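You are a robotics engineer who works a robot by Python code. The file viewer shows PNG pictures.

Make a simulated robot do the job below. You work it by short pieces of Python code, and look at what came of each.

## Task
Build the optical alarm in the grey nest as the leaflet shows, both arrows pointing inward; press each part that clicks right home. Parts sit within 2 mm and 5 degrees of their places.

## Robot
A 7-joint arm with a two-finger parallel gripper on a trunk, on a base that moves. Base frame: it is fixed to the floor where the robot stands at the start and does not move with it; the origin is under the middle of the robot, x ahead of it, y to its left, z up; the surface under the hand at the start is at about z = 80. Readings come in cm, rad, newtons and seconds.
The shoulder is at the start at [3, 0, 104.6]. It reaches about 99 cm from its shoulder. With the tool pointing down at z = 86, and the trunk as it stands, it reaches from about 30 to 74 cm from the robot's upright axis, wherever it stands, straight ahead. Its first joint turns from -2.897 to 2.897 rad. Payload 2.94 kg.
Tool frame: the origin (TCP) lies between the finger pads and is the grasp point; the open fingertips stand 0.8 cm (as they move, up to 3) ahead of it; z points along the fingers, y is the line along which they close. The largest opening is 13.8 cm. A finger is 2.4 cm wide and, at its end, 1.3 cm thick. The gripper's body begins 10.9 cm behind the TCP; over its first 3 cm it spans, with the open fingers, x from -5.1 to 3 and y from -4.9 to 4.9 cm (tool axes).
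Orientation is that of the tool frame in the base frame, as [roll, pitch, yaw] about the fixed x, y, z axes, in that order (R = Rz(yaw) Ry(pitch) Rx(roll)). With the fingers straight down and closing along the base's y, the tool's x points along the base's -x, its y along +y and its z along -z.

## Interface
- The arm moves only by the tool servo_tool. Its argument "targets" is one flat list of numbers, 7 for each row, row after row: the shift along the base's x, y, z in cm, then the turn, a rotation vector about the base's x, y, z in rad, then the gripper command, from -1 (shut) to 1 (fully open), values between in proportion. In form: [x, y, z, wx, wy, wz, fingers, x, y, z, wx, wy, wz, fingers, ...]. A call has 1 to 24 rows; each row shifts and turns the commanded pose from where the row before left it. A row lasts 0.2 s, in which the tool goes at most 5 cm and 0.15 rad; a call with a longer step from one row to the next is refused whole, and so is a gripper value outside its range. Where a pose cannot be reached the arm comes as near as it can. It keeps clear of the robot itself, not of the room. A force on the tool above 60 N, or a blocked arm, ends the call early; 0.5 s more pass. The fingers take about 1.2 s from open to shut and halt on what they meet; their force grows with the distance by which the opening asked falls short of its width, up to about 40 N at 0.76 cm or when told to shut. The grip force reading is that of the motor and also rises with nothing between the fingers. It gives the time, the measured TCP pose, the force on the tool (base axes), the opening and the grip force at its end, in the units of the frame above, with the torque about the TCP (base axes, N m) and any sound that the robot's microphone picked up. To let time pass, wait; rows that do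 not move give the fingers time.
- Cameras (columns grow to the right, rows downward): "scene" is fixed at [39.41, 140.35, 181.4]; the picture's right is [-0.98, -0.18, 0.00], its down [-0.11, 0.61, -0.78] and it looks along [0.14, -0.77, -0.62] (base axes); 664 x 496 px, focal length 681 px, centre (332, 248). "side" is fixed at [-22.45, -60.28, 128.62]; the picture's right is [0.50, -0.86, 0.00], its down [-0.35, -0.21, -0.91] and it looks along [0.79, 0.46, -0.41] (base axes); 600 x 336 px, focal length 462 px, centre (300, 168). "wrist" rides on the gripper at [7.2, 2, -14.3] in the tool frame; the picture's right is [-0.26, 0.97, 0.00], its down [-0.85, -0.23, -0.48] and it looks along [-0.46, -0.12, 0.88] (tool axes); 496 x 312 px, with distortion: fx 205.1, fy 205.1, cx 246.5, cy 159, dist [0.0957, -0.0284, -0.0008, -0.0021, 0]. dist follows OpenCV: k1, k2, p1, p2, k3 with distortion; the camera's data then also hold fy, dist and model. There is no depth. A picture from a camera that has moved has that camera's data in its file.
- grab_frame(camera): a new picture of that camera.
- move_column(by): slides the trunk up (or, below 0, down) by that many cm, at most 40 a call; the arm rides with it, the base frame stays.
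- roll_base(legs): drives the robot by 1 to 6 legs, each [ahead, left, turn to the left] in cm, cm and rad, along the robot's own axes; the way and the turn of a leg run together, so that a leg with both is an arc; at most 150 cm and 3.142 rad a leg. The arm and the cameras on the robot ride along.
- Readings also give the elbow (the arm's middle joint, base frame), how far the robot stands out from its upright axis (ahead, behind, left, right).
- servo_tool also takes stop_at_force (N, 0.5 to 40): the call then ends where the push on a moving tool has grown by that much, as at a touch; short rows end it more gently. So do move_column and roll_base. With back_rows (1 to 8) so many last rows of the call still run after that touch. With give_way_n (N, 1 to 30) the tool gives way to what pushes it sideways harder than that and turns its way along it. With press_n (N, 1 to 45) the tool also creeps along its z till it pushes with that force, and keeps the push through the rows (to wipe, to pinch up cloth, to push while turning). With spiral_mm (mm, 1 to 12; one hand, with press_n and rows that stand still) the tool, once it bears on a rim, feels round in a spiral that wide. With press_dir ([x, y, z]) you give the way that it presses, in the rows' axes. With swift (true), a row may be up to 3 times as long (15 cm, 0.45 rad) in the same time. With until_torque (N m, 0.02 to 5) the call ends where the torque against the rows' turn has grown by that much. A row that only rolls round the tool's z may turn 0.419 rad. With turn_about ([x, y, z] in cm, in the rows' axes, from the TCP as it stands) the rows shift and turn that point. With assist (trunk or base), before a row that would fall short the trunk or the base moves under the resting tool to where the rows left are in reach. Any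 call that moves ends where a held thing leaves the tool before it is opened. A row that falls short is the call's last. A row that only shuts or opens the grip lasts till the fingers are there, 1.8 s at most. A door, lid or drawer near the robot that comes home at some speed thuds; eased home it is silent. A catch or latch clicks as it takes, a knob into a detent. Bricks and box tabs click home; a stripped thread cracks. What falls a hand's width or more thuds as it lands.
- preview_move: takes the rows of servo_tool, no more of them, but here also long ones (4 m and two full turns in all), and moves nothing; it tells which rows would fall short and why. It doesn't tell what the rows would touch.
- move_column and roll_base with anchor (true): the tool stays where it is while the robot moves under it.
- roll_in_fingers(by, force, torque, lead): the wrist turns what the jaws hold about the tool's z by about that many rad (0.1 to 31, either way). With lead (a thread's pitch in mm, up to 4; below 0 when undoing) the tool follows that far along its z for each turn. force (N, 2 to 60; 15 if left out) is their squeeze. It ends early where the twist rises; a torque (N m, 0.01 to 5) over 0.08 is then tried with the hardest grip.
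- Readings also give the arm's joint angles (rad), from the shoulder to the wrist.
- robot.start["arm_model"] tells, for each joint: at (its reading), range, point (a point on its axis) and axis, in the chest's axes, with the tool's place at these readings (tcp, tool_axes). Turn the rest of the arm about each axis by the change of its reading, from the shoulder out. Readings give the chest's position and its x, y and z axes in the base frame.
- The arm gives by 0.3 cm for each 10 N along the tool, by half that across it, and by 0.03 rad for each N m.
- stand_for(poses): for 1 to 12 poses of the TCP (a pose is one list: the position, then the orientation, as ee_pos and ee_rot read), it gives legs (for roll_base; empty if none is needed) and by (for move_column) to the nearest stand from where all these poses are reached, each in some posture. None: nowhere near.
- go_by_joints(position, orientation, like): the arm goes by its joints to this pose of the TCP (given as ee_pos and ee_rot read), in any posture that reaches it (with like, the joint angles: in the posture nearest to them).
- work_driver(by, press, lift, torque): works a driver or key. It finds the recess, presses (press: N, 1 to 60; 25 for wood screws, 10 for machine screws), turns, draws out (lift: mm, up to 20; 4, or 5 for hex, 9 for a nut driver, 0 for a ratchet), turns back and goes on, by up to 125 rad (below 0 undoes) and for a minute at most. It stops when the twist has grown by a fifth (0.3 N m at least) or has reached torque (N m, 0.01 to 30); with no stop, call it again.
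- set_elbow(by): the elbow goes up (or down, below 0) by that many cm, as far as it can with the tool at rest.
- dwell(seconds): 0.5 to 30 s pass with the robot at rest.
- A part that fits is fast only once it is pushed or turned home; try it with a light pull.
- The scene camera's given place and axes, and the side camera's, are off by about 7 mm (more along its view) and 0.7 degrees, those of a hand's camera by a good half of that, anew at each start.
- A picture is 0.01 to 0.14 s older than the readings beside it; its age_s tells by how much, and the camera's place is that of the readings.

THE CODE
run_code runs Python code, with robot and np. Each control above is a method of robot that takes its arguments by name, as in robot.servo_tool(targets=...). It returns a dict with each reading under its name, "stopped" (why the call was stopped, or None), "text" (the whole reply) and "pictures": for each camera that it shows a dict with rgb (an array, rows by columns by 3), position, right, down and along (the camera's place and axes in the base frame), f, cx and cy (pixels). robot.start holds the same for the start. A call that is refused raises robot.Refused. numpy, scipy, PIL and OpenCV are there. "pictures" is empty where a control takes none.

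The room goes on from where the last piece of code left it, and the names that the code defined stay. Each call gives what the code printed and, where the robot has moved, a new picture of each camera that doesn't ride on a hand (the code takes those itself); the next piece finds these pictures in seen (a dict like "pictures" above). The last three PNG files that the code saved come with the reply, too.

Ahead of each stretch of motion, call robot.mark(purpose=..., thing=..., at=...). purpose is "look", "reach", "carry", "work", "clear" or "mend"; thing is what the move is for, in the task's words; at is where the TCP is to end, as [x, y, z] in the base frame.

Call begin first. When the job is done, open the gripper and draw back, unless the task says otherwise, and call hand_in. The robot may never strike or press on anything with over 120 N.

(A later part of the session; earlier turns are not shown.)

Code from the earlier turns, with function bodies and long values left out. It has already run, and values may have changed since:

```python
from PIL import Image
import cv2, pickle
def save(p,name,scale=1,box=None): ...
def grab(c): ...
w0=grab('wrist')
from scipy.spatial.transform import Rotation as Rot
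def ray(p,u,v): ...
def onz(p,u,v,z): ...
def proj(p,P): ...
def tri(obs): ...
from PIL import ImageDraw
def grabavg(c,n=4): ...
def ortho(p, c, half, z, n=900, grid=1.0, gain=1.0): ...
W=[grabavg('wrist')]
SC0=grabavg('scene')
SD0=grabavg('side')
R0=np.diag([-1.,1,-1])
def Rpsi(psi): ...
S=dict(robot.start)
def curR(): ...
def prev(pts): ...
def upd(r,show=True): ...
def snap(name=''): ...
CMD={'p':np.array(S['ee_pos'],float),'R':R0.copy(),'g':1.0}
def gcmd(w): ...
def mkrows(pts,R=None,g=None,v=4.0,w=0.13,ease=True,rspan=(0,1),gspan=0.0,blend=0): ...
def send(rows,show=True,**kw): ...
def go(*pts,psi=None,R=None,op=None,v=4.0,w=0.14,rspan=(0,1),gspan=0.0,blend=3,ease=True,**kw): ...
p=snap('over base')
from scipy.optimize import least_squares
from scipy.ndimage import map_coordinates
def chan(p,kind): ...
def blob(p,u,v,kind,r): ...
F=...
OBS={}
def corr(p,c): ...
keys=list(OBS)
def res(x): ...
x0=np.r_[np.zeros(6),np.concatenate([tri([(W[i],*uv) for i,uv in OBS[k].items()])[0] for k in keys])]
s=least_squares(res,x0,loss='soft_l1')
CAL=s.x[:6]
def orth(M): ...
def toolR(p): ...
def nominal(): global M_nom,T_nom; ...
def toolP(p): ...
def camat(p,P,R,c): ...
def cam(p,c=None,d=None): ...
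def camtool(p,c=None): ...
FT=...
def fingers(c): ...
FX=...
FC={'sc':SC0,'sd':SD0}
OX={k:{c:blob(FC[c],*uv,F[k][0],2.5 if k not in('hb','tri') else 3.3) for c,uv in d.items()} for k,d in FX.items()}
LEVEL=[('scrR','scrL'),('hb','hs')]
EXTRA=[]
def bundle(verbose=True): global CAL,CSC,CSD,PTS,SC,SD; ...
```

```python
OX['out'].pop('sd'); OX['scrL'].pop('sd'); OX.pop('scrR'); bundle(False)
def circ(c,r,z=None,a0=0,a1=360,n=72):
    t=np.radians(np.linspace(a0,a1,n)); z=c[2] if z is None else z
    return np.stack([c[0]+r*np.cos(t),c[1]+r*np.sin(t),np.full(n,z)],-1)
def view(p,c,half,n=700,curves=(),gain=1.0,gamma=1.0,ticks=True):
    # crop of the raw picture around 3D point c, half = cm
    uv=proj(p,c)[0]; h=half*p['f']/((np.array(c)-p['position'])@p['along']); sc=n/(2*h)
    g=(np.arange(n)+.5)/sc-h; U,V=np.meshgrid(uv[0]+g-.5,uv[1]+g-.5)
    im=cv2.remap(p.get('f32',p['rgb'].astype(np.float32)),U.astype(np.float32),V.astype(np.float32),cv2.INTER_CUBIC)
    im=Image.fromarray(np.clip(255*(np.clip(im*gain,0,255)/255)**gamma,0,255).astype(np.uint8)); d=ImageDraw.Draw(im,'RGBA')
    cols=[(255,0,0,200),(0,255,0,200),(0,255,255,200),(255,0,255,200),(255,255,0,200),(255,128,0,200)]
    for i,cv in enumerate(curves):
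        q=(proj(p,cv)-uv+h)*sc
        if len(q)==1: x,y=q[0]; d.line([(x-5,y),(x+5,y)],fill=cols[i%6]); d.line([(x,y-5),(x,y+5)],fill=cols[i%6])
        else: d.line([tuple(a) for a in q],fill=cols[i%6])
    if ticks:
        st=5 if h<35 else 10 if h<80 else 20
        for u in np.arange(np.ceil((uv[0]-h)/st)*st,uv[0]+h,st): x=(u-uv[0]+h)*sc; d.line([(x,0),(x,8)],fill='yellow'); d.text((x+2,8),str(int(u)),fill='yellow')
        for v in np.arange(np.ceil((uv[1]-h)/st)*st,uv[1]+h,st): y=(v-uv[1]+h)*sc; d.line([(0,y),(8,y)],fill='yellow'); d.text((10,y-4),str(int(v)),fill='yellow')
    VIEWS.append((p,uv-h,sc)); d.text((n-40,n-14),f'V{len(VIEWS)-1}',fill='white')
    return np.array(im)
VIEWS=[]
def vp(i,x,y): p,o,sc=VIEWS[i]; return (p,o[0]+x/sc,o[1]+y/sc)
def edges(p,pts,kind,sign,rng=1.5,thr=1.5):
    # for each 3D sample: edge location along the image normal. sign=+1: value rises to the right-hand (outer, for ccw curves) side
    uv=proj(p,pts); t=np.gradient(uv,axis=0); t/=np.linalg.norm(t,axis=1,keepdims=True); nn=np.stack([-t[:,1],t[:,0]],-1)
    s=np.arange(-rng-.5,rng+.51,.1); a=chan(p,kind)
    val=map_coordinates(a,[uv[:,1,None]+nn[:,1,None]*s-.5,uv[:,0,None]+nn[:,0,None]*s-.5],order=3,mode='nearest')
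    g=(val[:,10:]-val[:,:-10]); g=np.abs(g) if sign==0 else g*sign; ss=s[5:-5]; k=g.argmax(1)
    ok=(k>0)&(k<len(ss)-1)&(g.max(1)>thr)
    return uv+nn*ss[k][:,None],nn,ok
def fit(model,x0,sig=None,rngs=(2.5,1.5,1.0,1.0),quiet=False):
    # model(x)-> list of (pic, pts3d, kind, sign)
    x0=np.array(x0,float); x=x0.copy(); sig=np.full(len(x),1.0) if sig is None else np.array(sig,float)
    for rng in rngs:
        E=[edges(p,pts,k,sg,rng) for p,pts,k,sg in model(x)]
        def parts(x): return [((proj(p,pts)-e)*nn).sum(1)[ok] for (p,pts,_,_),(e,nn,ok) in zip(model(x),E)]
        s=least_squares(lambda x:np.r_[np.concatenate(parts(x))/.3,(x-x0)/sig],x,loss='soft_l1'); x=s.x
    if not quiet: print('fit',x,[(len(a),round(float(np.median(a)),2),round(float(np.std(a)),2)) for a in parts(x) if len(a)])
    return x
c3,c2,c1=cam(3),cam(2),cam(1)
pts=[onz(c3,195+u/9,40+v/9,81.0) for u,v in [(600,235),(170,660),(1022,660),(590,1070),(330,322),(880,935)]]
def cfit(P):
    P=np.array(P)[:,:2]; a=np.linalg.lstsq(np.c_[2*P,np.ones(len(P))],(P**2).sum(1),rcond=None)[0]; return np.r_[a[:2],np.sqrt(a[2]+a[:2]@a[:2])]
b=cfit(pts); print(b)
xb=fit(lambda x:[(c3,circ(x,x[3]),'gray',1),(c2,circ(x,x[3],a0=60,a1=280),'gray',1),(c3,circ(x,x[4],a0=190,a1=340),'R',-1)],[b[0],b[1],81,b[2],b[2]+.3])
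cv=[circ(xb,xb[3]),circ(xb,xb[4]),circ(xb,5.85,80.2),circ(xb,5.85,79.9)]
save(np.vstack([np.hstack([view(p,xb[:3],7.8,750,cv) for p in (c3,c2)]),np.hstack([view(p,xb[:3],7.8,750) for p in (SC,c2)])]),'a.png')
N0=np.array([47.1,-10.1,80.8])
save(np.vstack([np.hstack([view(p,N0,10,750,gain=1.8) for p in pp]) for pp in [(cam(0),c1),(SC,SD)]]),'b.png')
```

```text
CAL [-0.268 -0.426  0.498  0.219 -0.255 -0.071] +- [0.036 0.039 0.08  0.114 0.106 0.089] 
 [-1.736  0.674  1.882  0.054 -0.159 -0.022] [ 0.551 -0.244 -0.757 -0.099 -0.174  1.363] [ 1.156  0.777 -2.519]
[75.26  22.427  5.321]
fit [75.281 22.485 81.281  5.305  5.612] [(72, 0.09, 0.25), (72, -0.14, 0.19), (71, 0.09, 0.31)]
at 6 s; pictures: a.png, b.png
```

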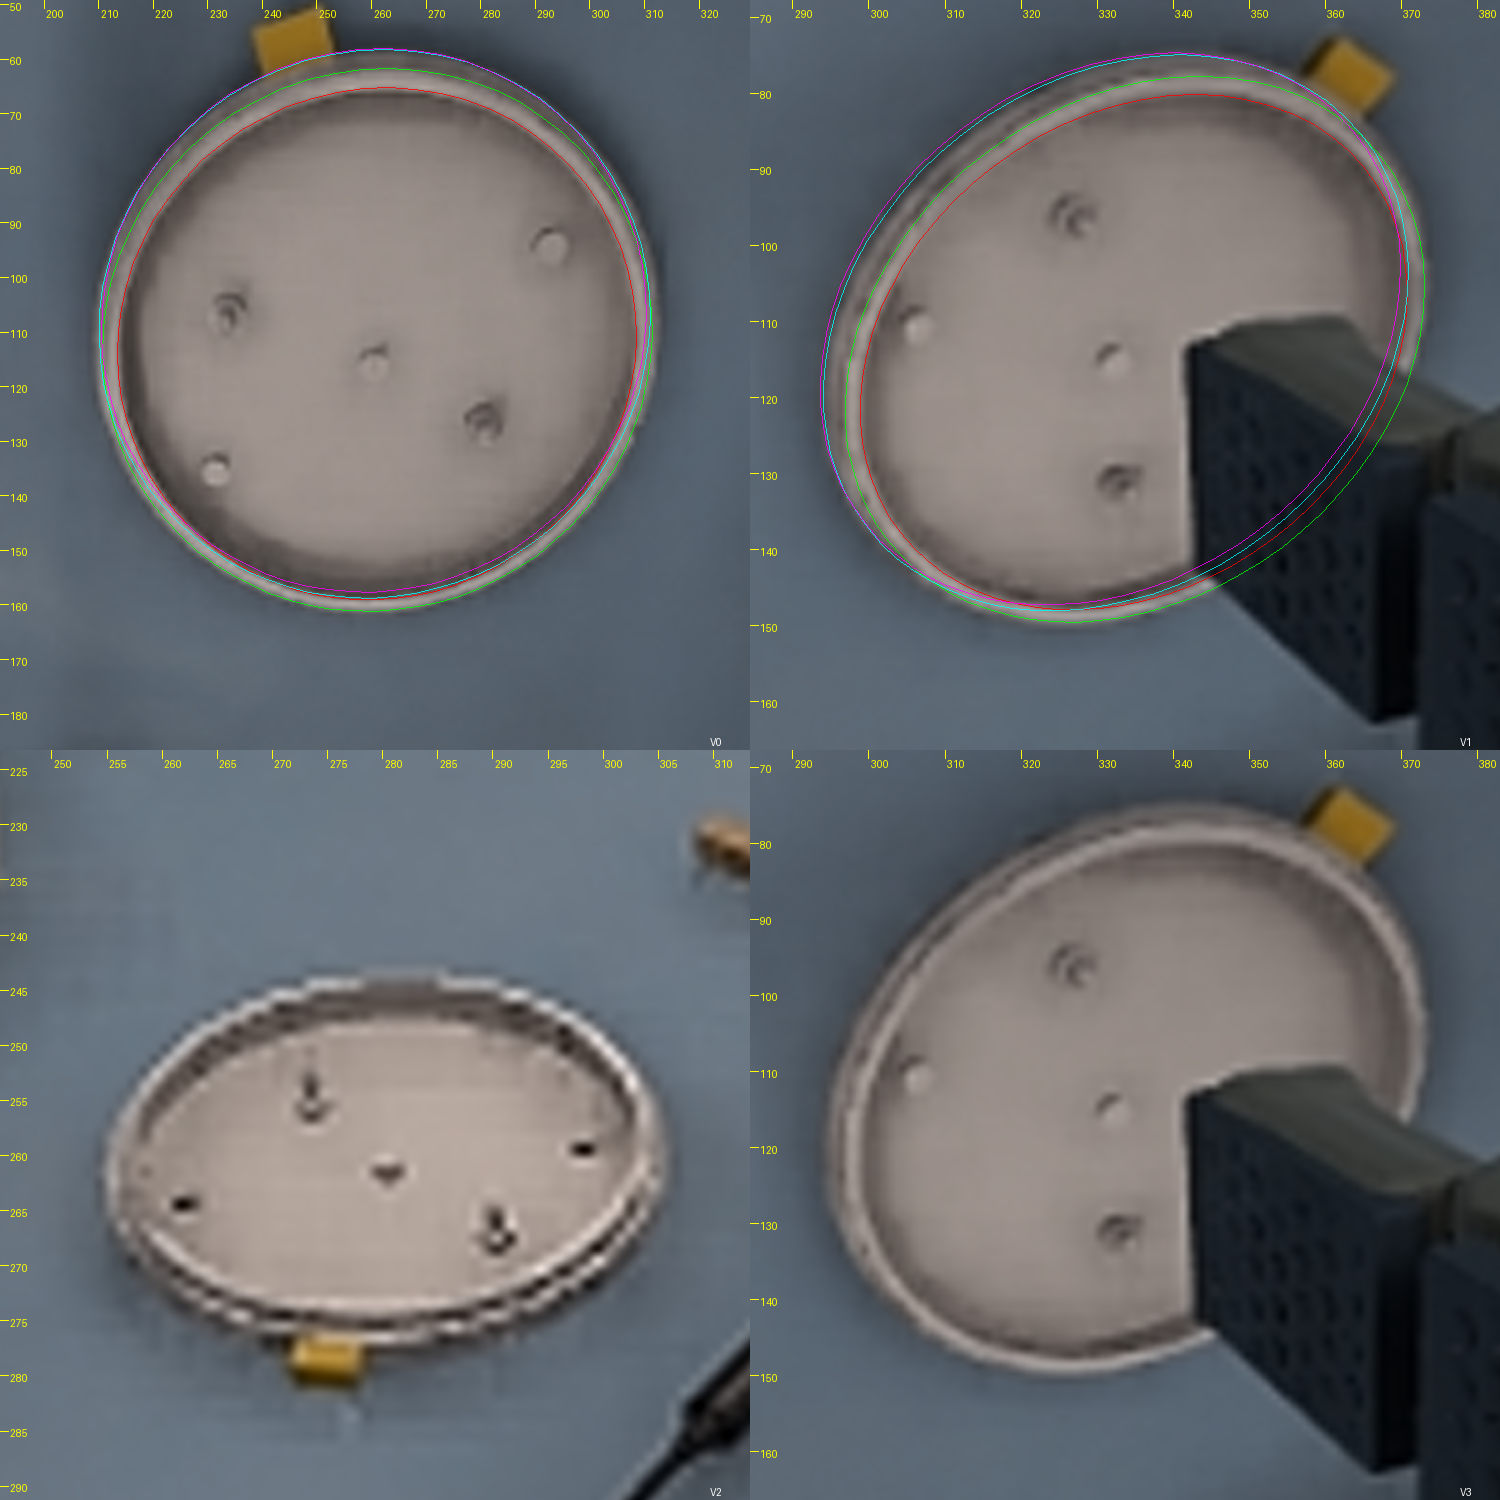

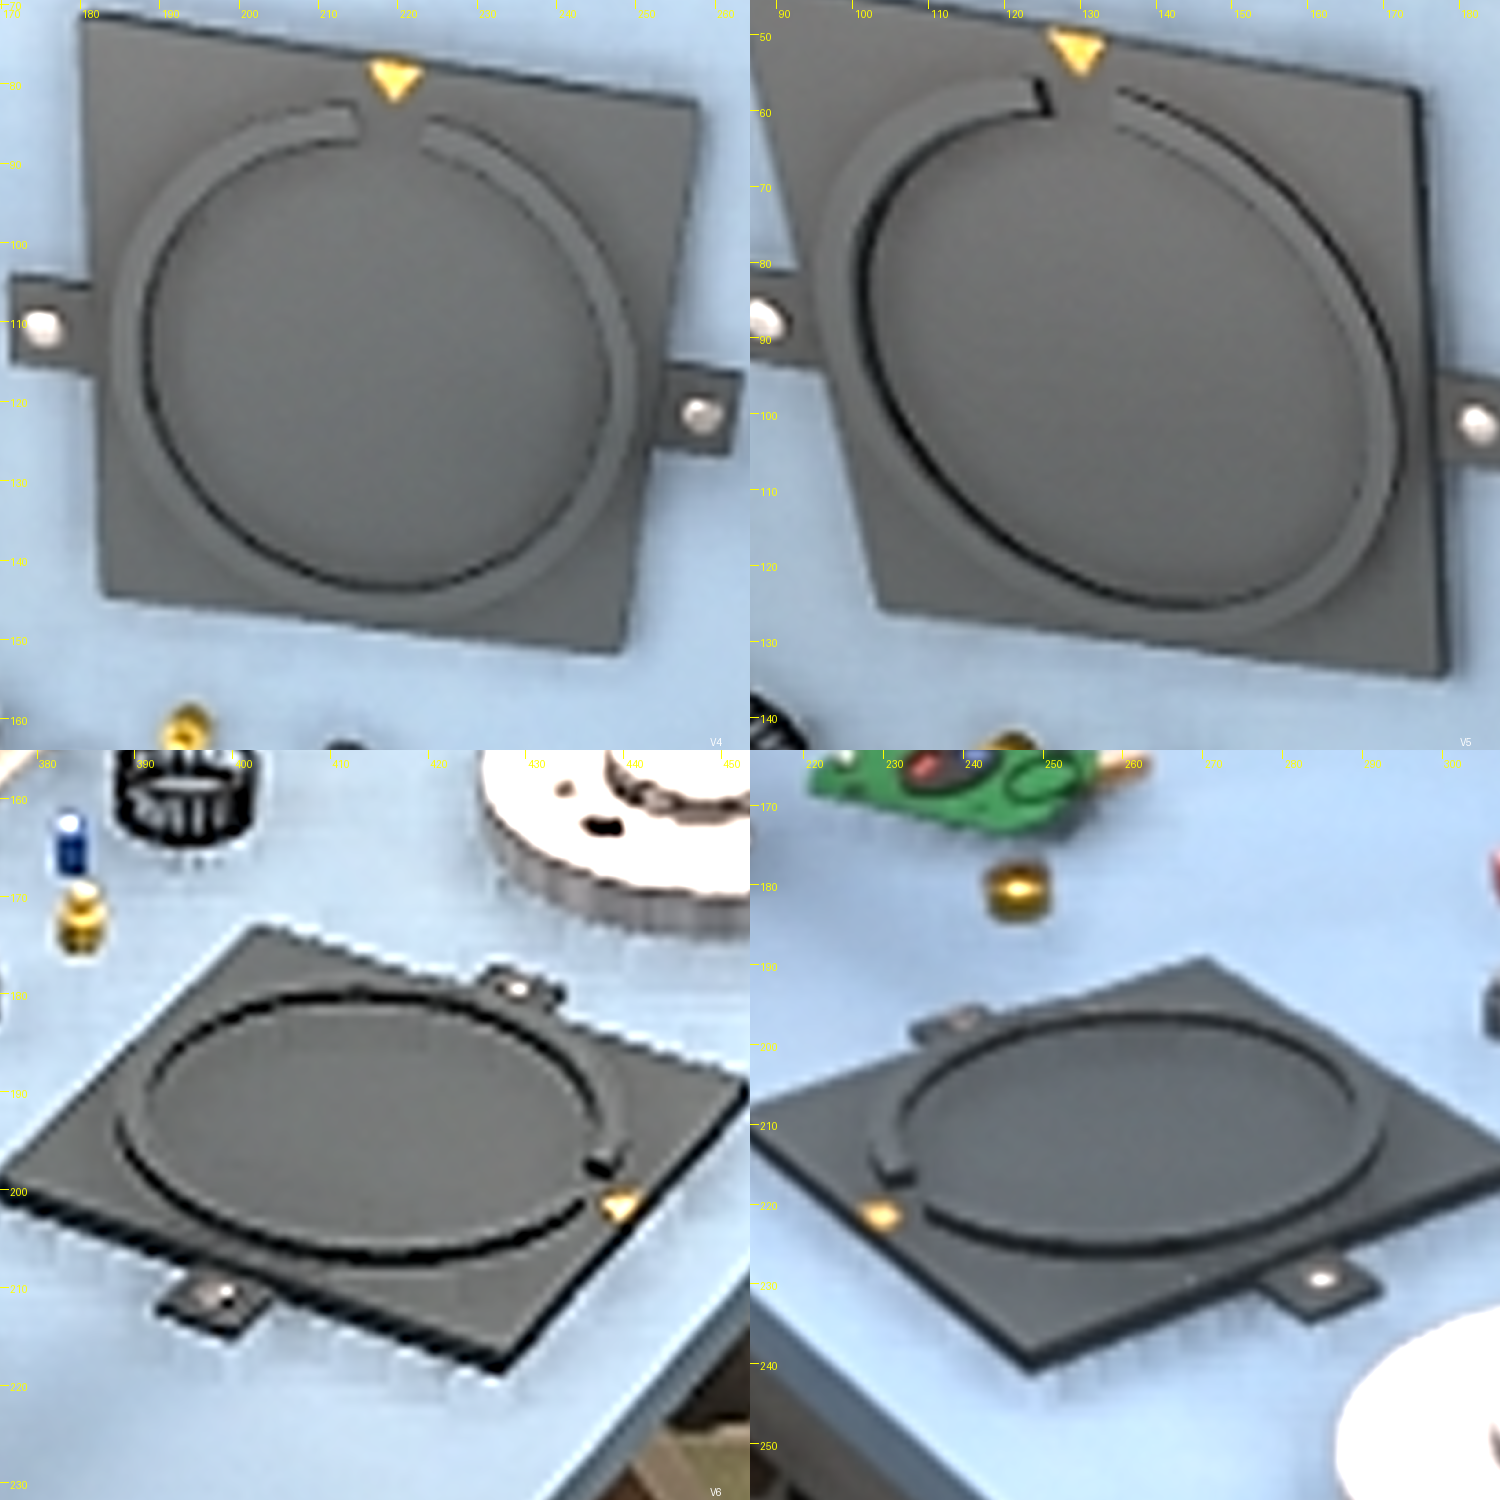

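```python
def Rz(a): return Rot.from_euler('z',a,degrees=True).as_matrix()
def seg(a,b,n=12,m=0.1): t=np.linspace(m,1-m,n)[:,None]; return np.array(a,float)*(1-t)+np.array(b,float)*t
def place(P,c,a): return np.array(P,float)@Rz(a).T+np.array([c[0],c[1],0])
t1=onz(c3,238.2,54.2,80.7);t2=onz(c3,251,50,80.7); tm=(t1+t2)/2-xb[:3]; print(t1,t2,np.degrees(np.arctan2(tm[1],tm[0])),np.linalg.norm(t1-t2))
print(tri([(c3,238.2,54.2),(c2,362.3,72.6)]),tri([(c3,251,50),(c2,369.3,77.8)]))
c0=cam(0)
def mnest(x):
    c=x[:2];a=x[2];h=x[3];zt=x[4];zb=x[5]
    def E(k,z): 
        cs=[(h,-h),(h,h),(-h,h),(-h,-h)]; A=cs[k];B=cs[(k+1)%4]
        return [place(seg((*A,z),(*B,z),24,.05)[s],c,a) for s in ([slice(0,24)] if k%2==0 else [slice(0,8),slice(16,24)])]
    out=[]
    for p,ks in [(c0,[(0,zt),(1,zt),(2,zb),(3,zt)]),(c1,[(0,zt),(1,zb),(2,zt),(3,zt)]),(c2,[(2,zt),(3,zt)])]:
        for k,z in ks: out+=[(p,e,'blue',0) for e in E(k,z)]
    return out
xn=fit(mnest,[47.1,-10.1,-22.5,7.65,80.8,80],sig=[1,1,5,1,1,1])
cv=[circ(xn,5.95,xn[4]),circ(xn,5.95,xn[4]+.5),circ(xn,6.7,xn[4]+.5),circ(xn,6.7,xn[4])]
save(np.vstack([np.hstack([view(p,N0,9,750,cv,gain=1.8) for p in pp]) for pp in [(cam(0),c1),(c2,SD)]]),'b.png')
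psi_b=np.degrees(np.arctan2(tm[1],tm[0]))-180
go((75.28,22.48,84.2),psi=psi_b,op=12.8,v=2.5); p=snap('base near'); save(p,'a.png',3)
```

```text
[74.349 29.094 80.7  ] [75.664 29.154 80.7  ] 92.36905111369084 1.3158846580809853
(array([74.331, 29.133, 80.641]), [array([-0.3, -0.4]), array([-0.2,  0.3])]) (array([75.653, 29.181, 80.71 ]), [array([-0.2, -0.3]), array([-0.1,  0.2])])
fit [ 47.067  -9.918 -22.445   7.598  80.669  80.568] [(24, -0.2, 0.17), (8, 0.6, 0.21), (7, 0.6, 0.11), (24, -0.29, 0.19), (8, 0.44, 0.14), (8, 0.39, 0.1), (24, -0.21, 0.14), (7, 0.31, 0.4), (8, 0.37, 0.32), (24, -0.2, 0.21), (8, 0.19, 0.15), (8, 0.25, 0.1), (24, -0.0, 0.18), (8, -0.1, 0.11), (8, 0.0, 0.14)]
t 7.5 pos [75.17, 22.4, 84.25] rpy [ -0.09   0.11 -87.87] F [-0.2, -0.2, 0.2] T [0.01, -0.02, -0.04] open 12.77 grip 0.0 stop None
    {"joints allow a turn about the tool's z of": [1.571, -5.061]}
   err [-0.11 -0.08  0.05]
snap 4 base near cam in tool [  7.338   2.02  -14.319] [-0.458 -0.126  0.88 ] [-0.263  0.965  0.001]
at 7 s; pictures: scene, side, b.png, a.png
```

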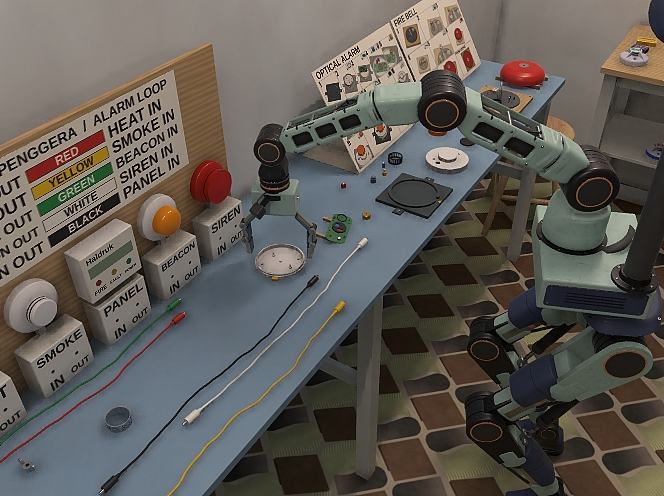

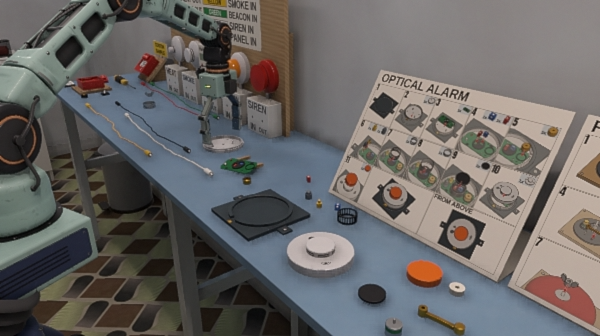

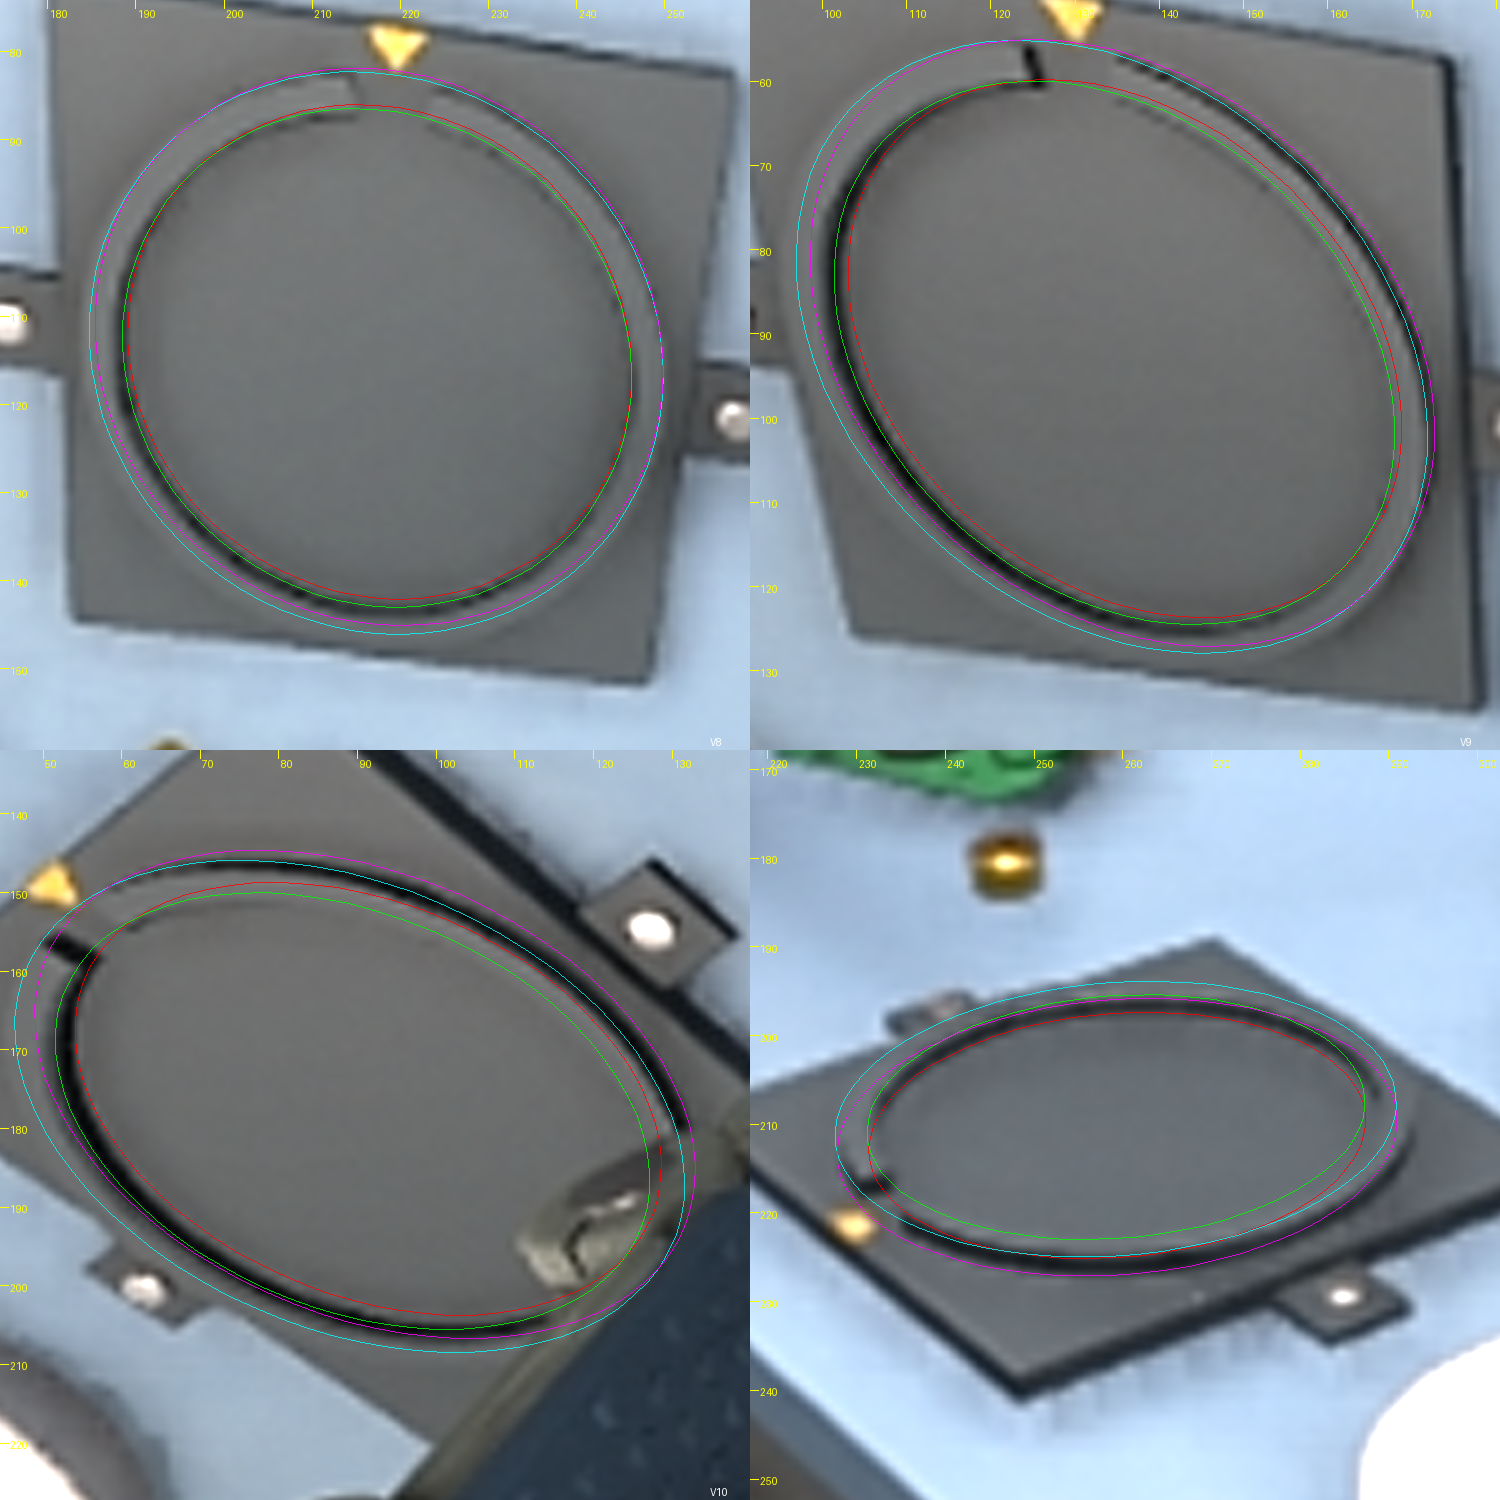

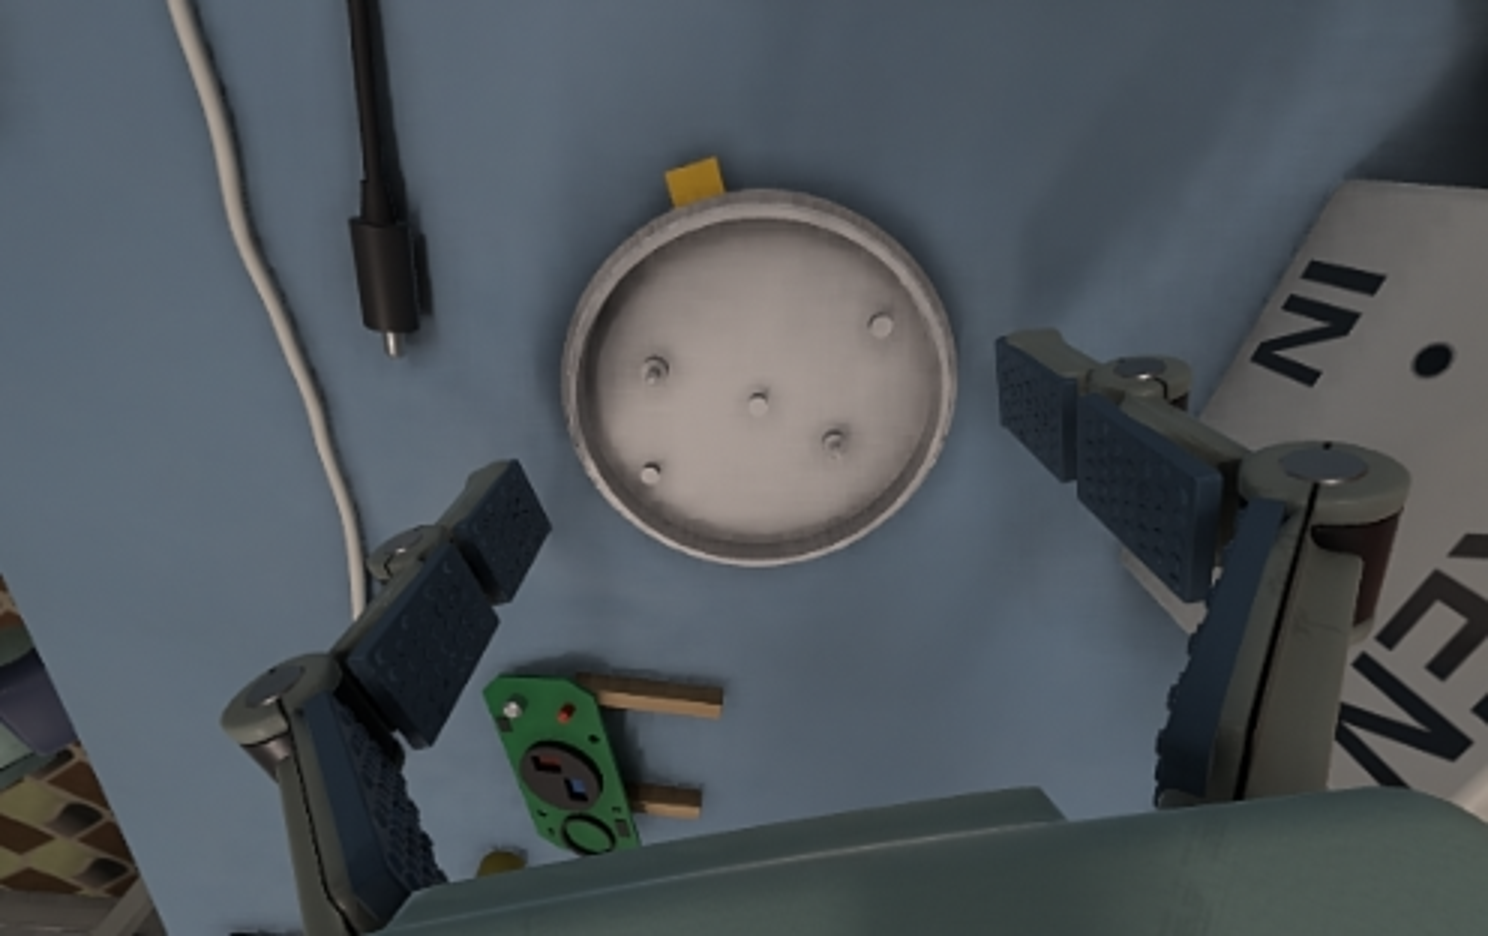

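```python
def fitfingers(i,z0,kind='gray',show=None):
    q=camtool(W[i]); w=W[i]['S']['opening']/2
    def m(x):
        return [(q,e,kind,0) for sy in(-1,1) for e in (seg((-1.16+x[2],sy*w+x[1],x[0]),(1.16+x[2],sy*w+x[1],x[0])),seg((-1.16+x[2],sy*w+x[1],x[0]),(-1.16+x[2],sy*w+x[1],x[0]-3)))]
    x=fit(m,[z0,0,0]); 
    if show: save(view(q,[0,0,1],w+3,1200,[e for _,e,_,_ in m(x)],gain=1.5),show)
    return x
fitfingers(1,0.8); fitfingers(4,1.3)
for i,uvs in [(3,[(222,718),(1400,472)]),(4,[(271,686),(1324,464)])]:
    q=camtool(W[i])
    for u,v in uvs:
        o,d=ray(q,u/3,v/3); print(i,o+d*(1.25-o[0])/d[0])
c4=cam(4)
xb=fit(lambda x:[(c4,circ(x,x[3]),'gray',1),(c3,circ(x,x[3]),'gray',1),(c2,circ(x,x[3],a0=60,a1=280),'gray',1),(c3,circ(x,x[4],a0=200,a1=330),'R',-1),(c4,circ(x,x[4],a0=200,a1=330),'R',-1),(c4,circ(x,x[5],80.75,a0=0,a1=75),'R',-1),(c4,circ(x,x[5],80.75,a0=105,a1=160),'R',-1)],list(xb[:5])+[5.85])
save(np.hstack([view(c4,xb[:3],7,900,[circ(xb,xb[3])],gain=1.4),ortho(c4,xb,7,80.6,900,gain=1.4)]),'a.png')
save(view(SD,xb[:3],7.8,1000,[circ(xb,5.6,81.3),circ(xb,5.85,80)]),'b.png')
```

```text
fit [ 0.813 -0.017  0.062] [(12, -0.04, 0.27), (12, -0.05, 0.2), (12, -0.1, 0.17), (12, -0.11, 0.31)]
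fit [ 1.273 -0.012  0.09 ] [(12, -0.01, 0.1), (12, 0.0, 0.2), (12, 0.0, 0.16), (12, 0.0, 0.29)]
3 [ 1.25  -8.468 -6.752]
3 [ 1.25   8.358 -6.752]
4 [ 1.25  -8.034 -6.232]
4 [ 1.25   7.877 -6.296]
fit [75.328 22.457 81.206  5.315  5.583  5.869] [(72, -0.0, 0.22), (72, -0.01, 0.31), (72, -0.25, 0.31), (68, -0.2, 0.27), (72, 0.2, 0.22), (72, -0.01, 0.24), (72, 0.11, 0.13)]
at 7 s; pictures: a.png, b.png
```

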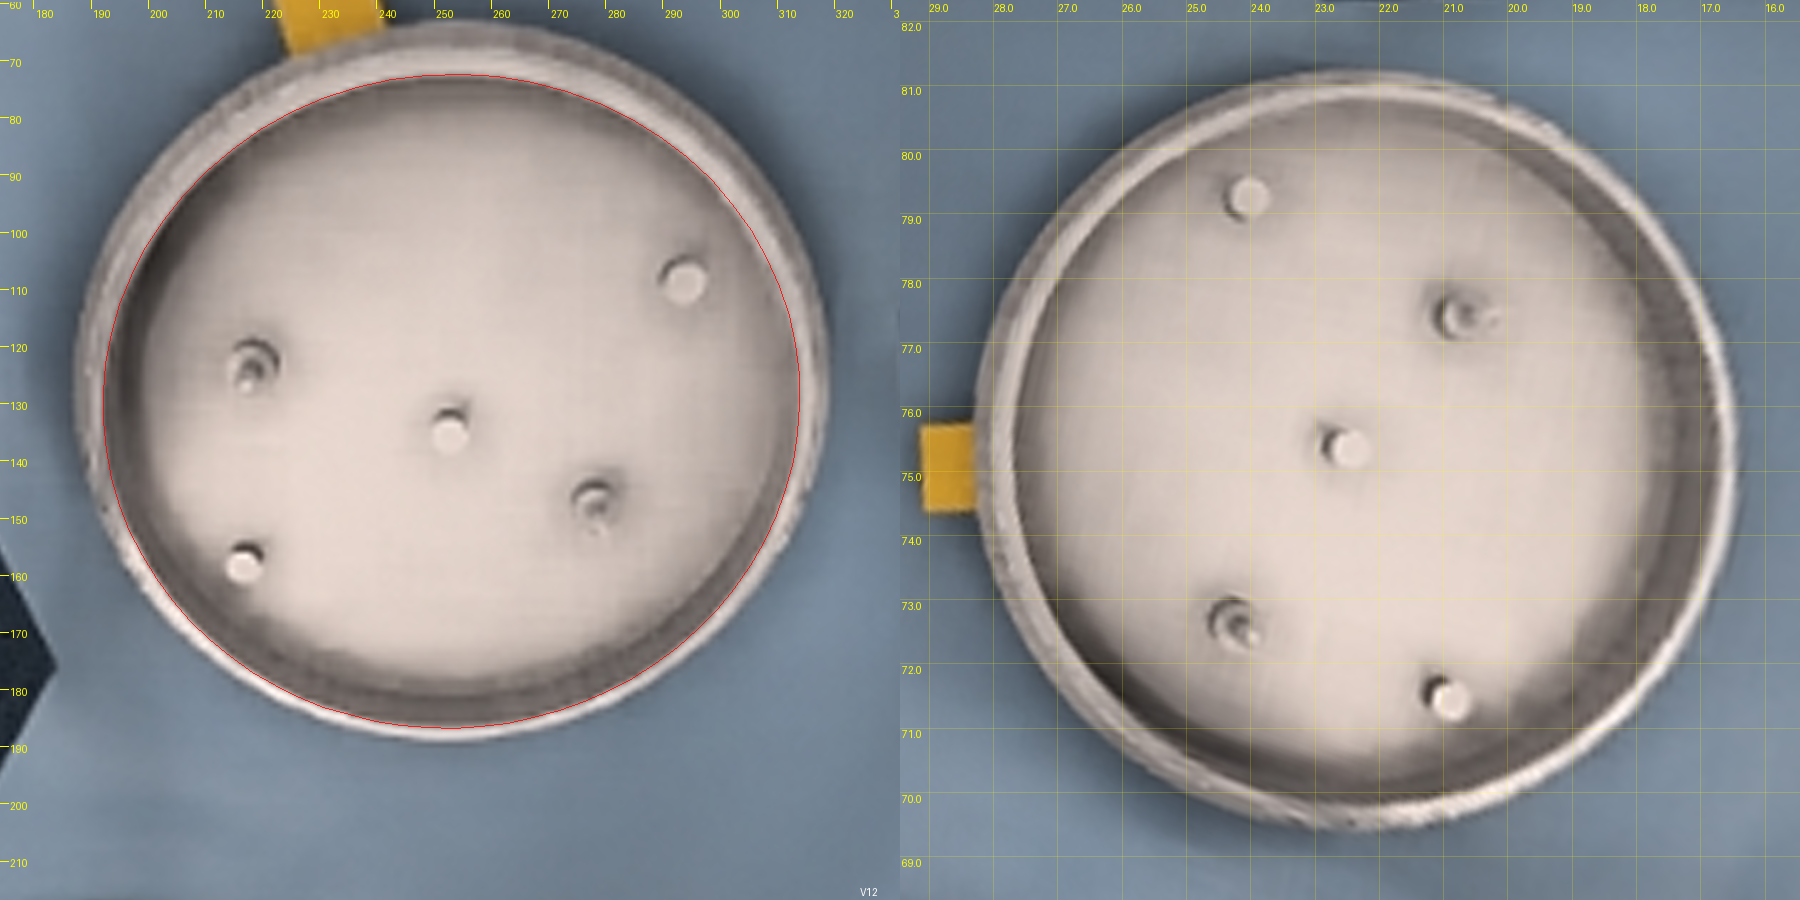

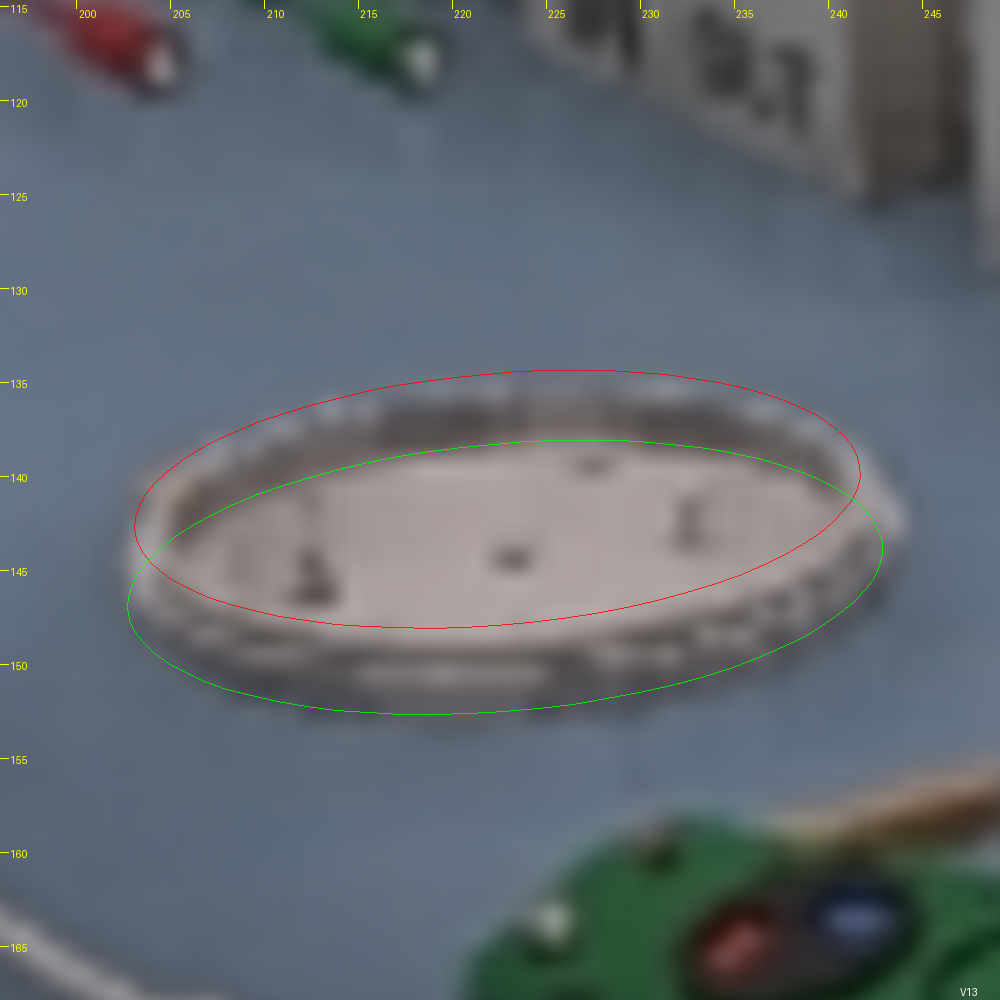

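```python
def tip(w): return 0.81+np.sqrt(7.7**2-(w/2-1.5)**2)-np.sqrt(7.7**2-5.4**2)
def grip(w,n=1):
    g=gcmd(w); CMD['g']=g
    return send([[0,0,0,0,0,0,g]]*n)
CMD['p']+=np.array([-0.11,-0.06,0.04])
go((75.32,22.46,82.1),v=1.5)
grip(11.25)
p=snap('base gripped'); save(p,'a.png',3)
```

```text
t 8.5 pos [75.36, 22.66, 82.04] rpy [ -0.03   0.06 -87.41] F [-0.4, 0.2, 0.3] T [0.01, -0.01, 0.02] open 12.77 grip 0.0 stop None
    {"joints allow a turn about the tool's z of": [1.571, -5.061]}
   err [ 0.04  0.2  -0.06]
t 9.5 pos [75.37, 22.67, 82.06] rpy [ -0.03   0.11 -87.41] F [0.3, -0.5, -0.6] T [0.05, -0.03, 0.02] open 11.7 grip 19.2 stop None
    {'mean force': [-0.03, 0.02, 0.47], "joints allow a turn about the tool's z of": [1.571, -5.061]}
snap 5 base gripped cam in tool [  7.299   1.922 -14.457] [-0.458 -0.126  0.88 ] [-0.263  0.965  0.001]
at 10 s; pictures: scene, side, a.png
```

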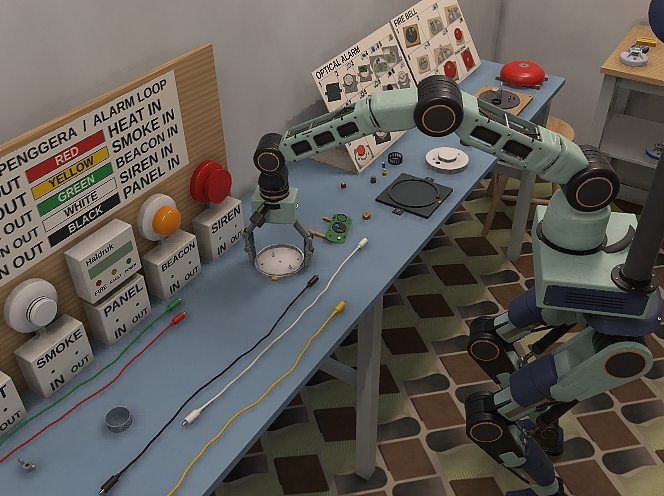

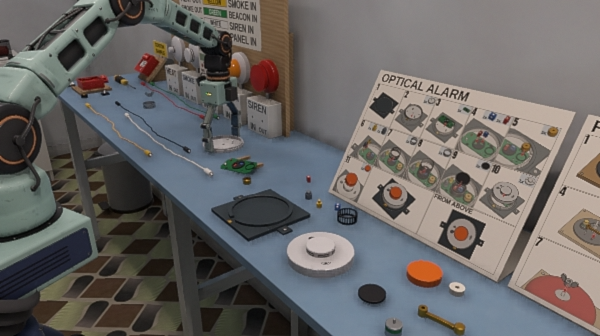

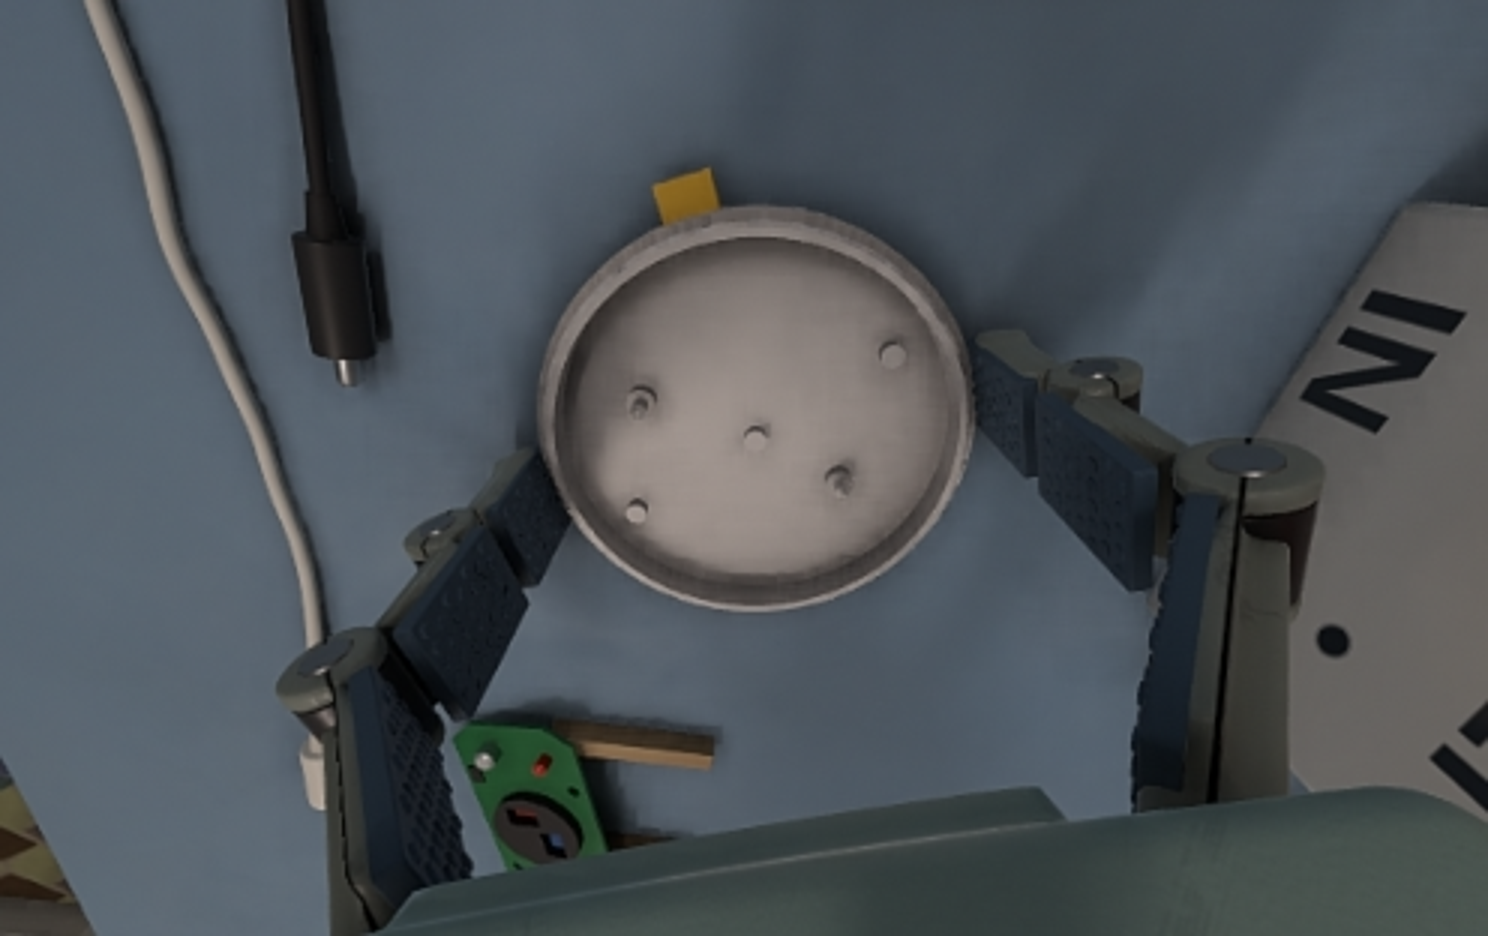

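```python
CMD['p']-=np.array([-0.05,-0.08,0.04])
robot.mark(purpose='carry',thing='white base of the alarm',at=[47.1,-10.0,82.9])
go((75.3,22.5,87),(54,2,91),psi=-35,v=3.5,rspan=(.12,1)); p=snap('carry base'); save(p,'a.png',3)
go((47.1,-10.0,86.5),psi=-22.5,v=3); p=snap('base over nest'); save(p,'b.png',3)
```

```text
t 12.4 pos [53.97, 2.06, 91.02] rpy [ -0.03   0.   -34.81] F [-0.5, -0.5, -0.1] T [0.03, 0.0, 0.03] open 11.7 grip 19.3 stop None
    {"joints allow a turn about the tool's z of": [3.491, -4.189]}
   err [-0.03  0.06  0.02]
snap 6 carry base cam in tool [  7.269   2.002 -14.371] [-0.46  -0.124  0.879] [-0.262  0.965 -0.001]
t 13.8 pos [47.71, -8.8, 87.04] rpy [  0.38   0.11 -23.58] F [-0.7, -0.8, -0.5] T [0.03, -0.01, -0.02] open 11.17 grip 0.1 stop stopped in row 6: the held thing left the tool; the commanded pose is now the measured one
    {"joints allow a turn about the tool's z of": [4.014, -3.84], 'stopped in row 6': 'the held thing left the tool; the commanded pose is now the measured one'}
STOPPED stopped in row 6: the held thing left the tool; the commanded pose is now the measured one
snap 7 base over nest cam in tool [  7.279   1.981 -14.293] [-0.46  -0.126  0.879] [-0.262  0.965  0.001]
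at 14 s; pictures: scene, side, a.png, b.png
```

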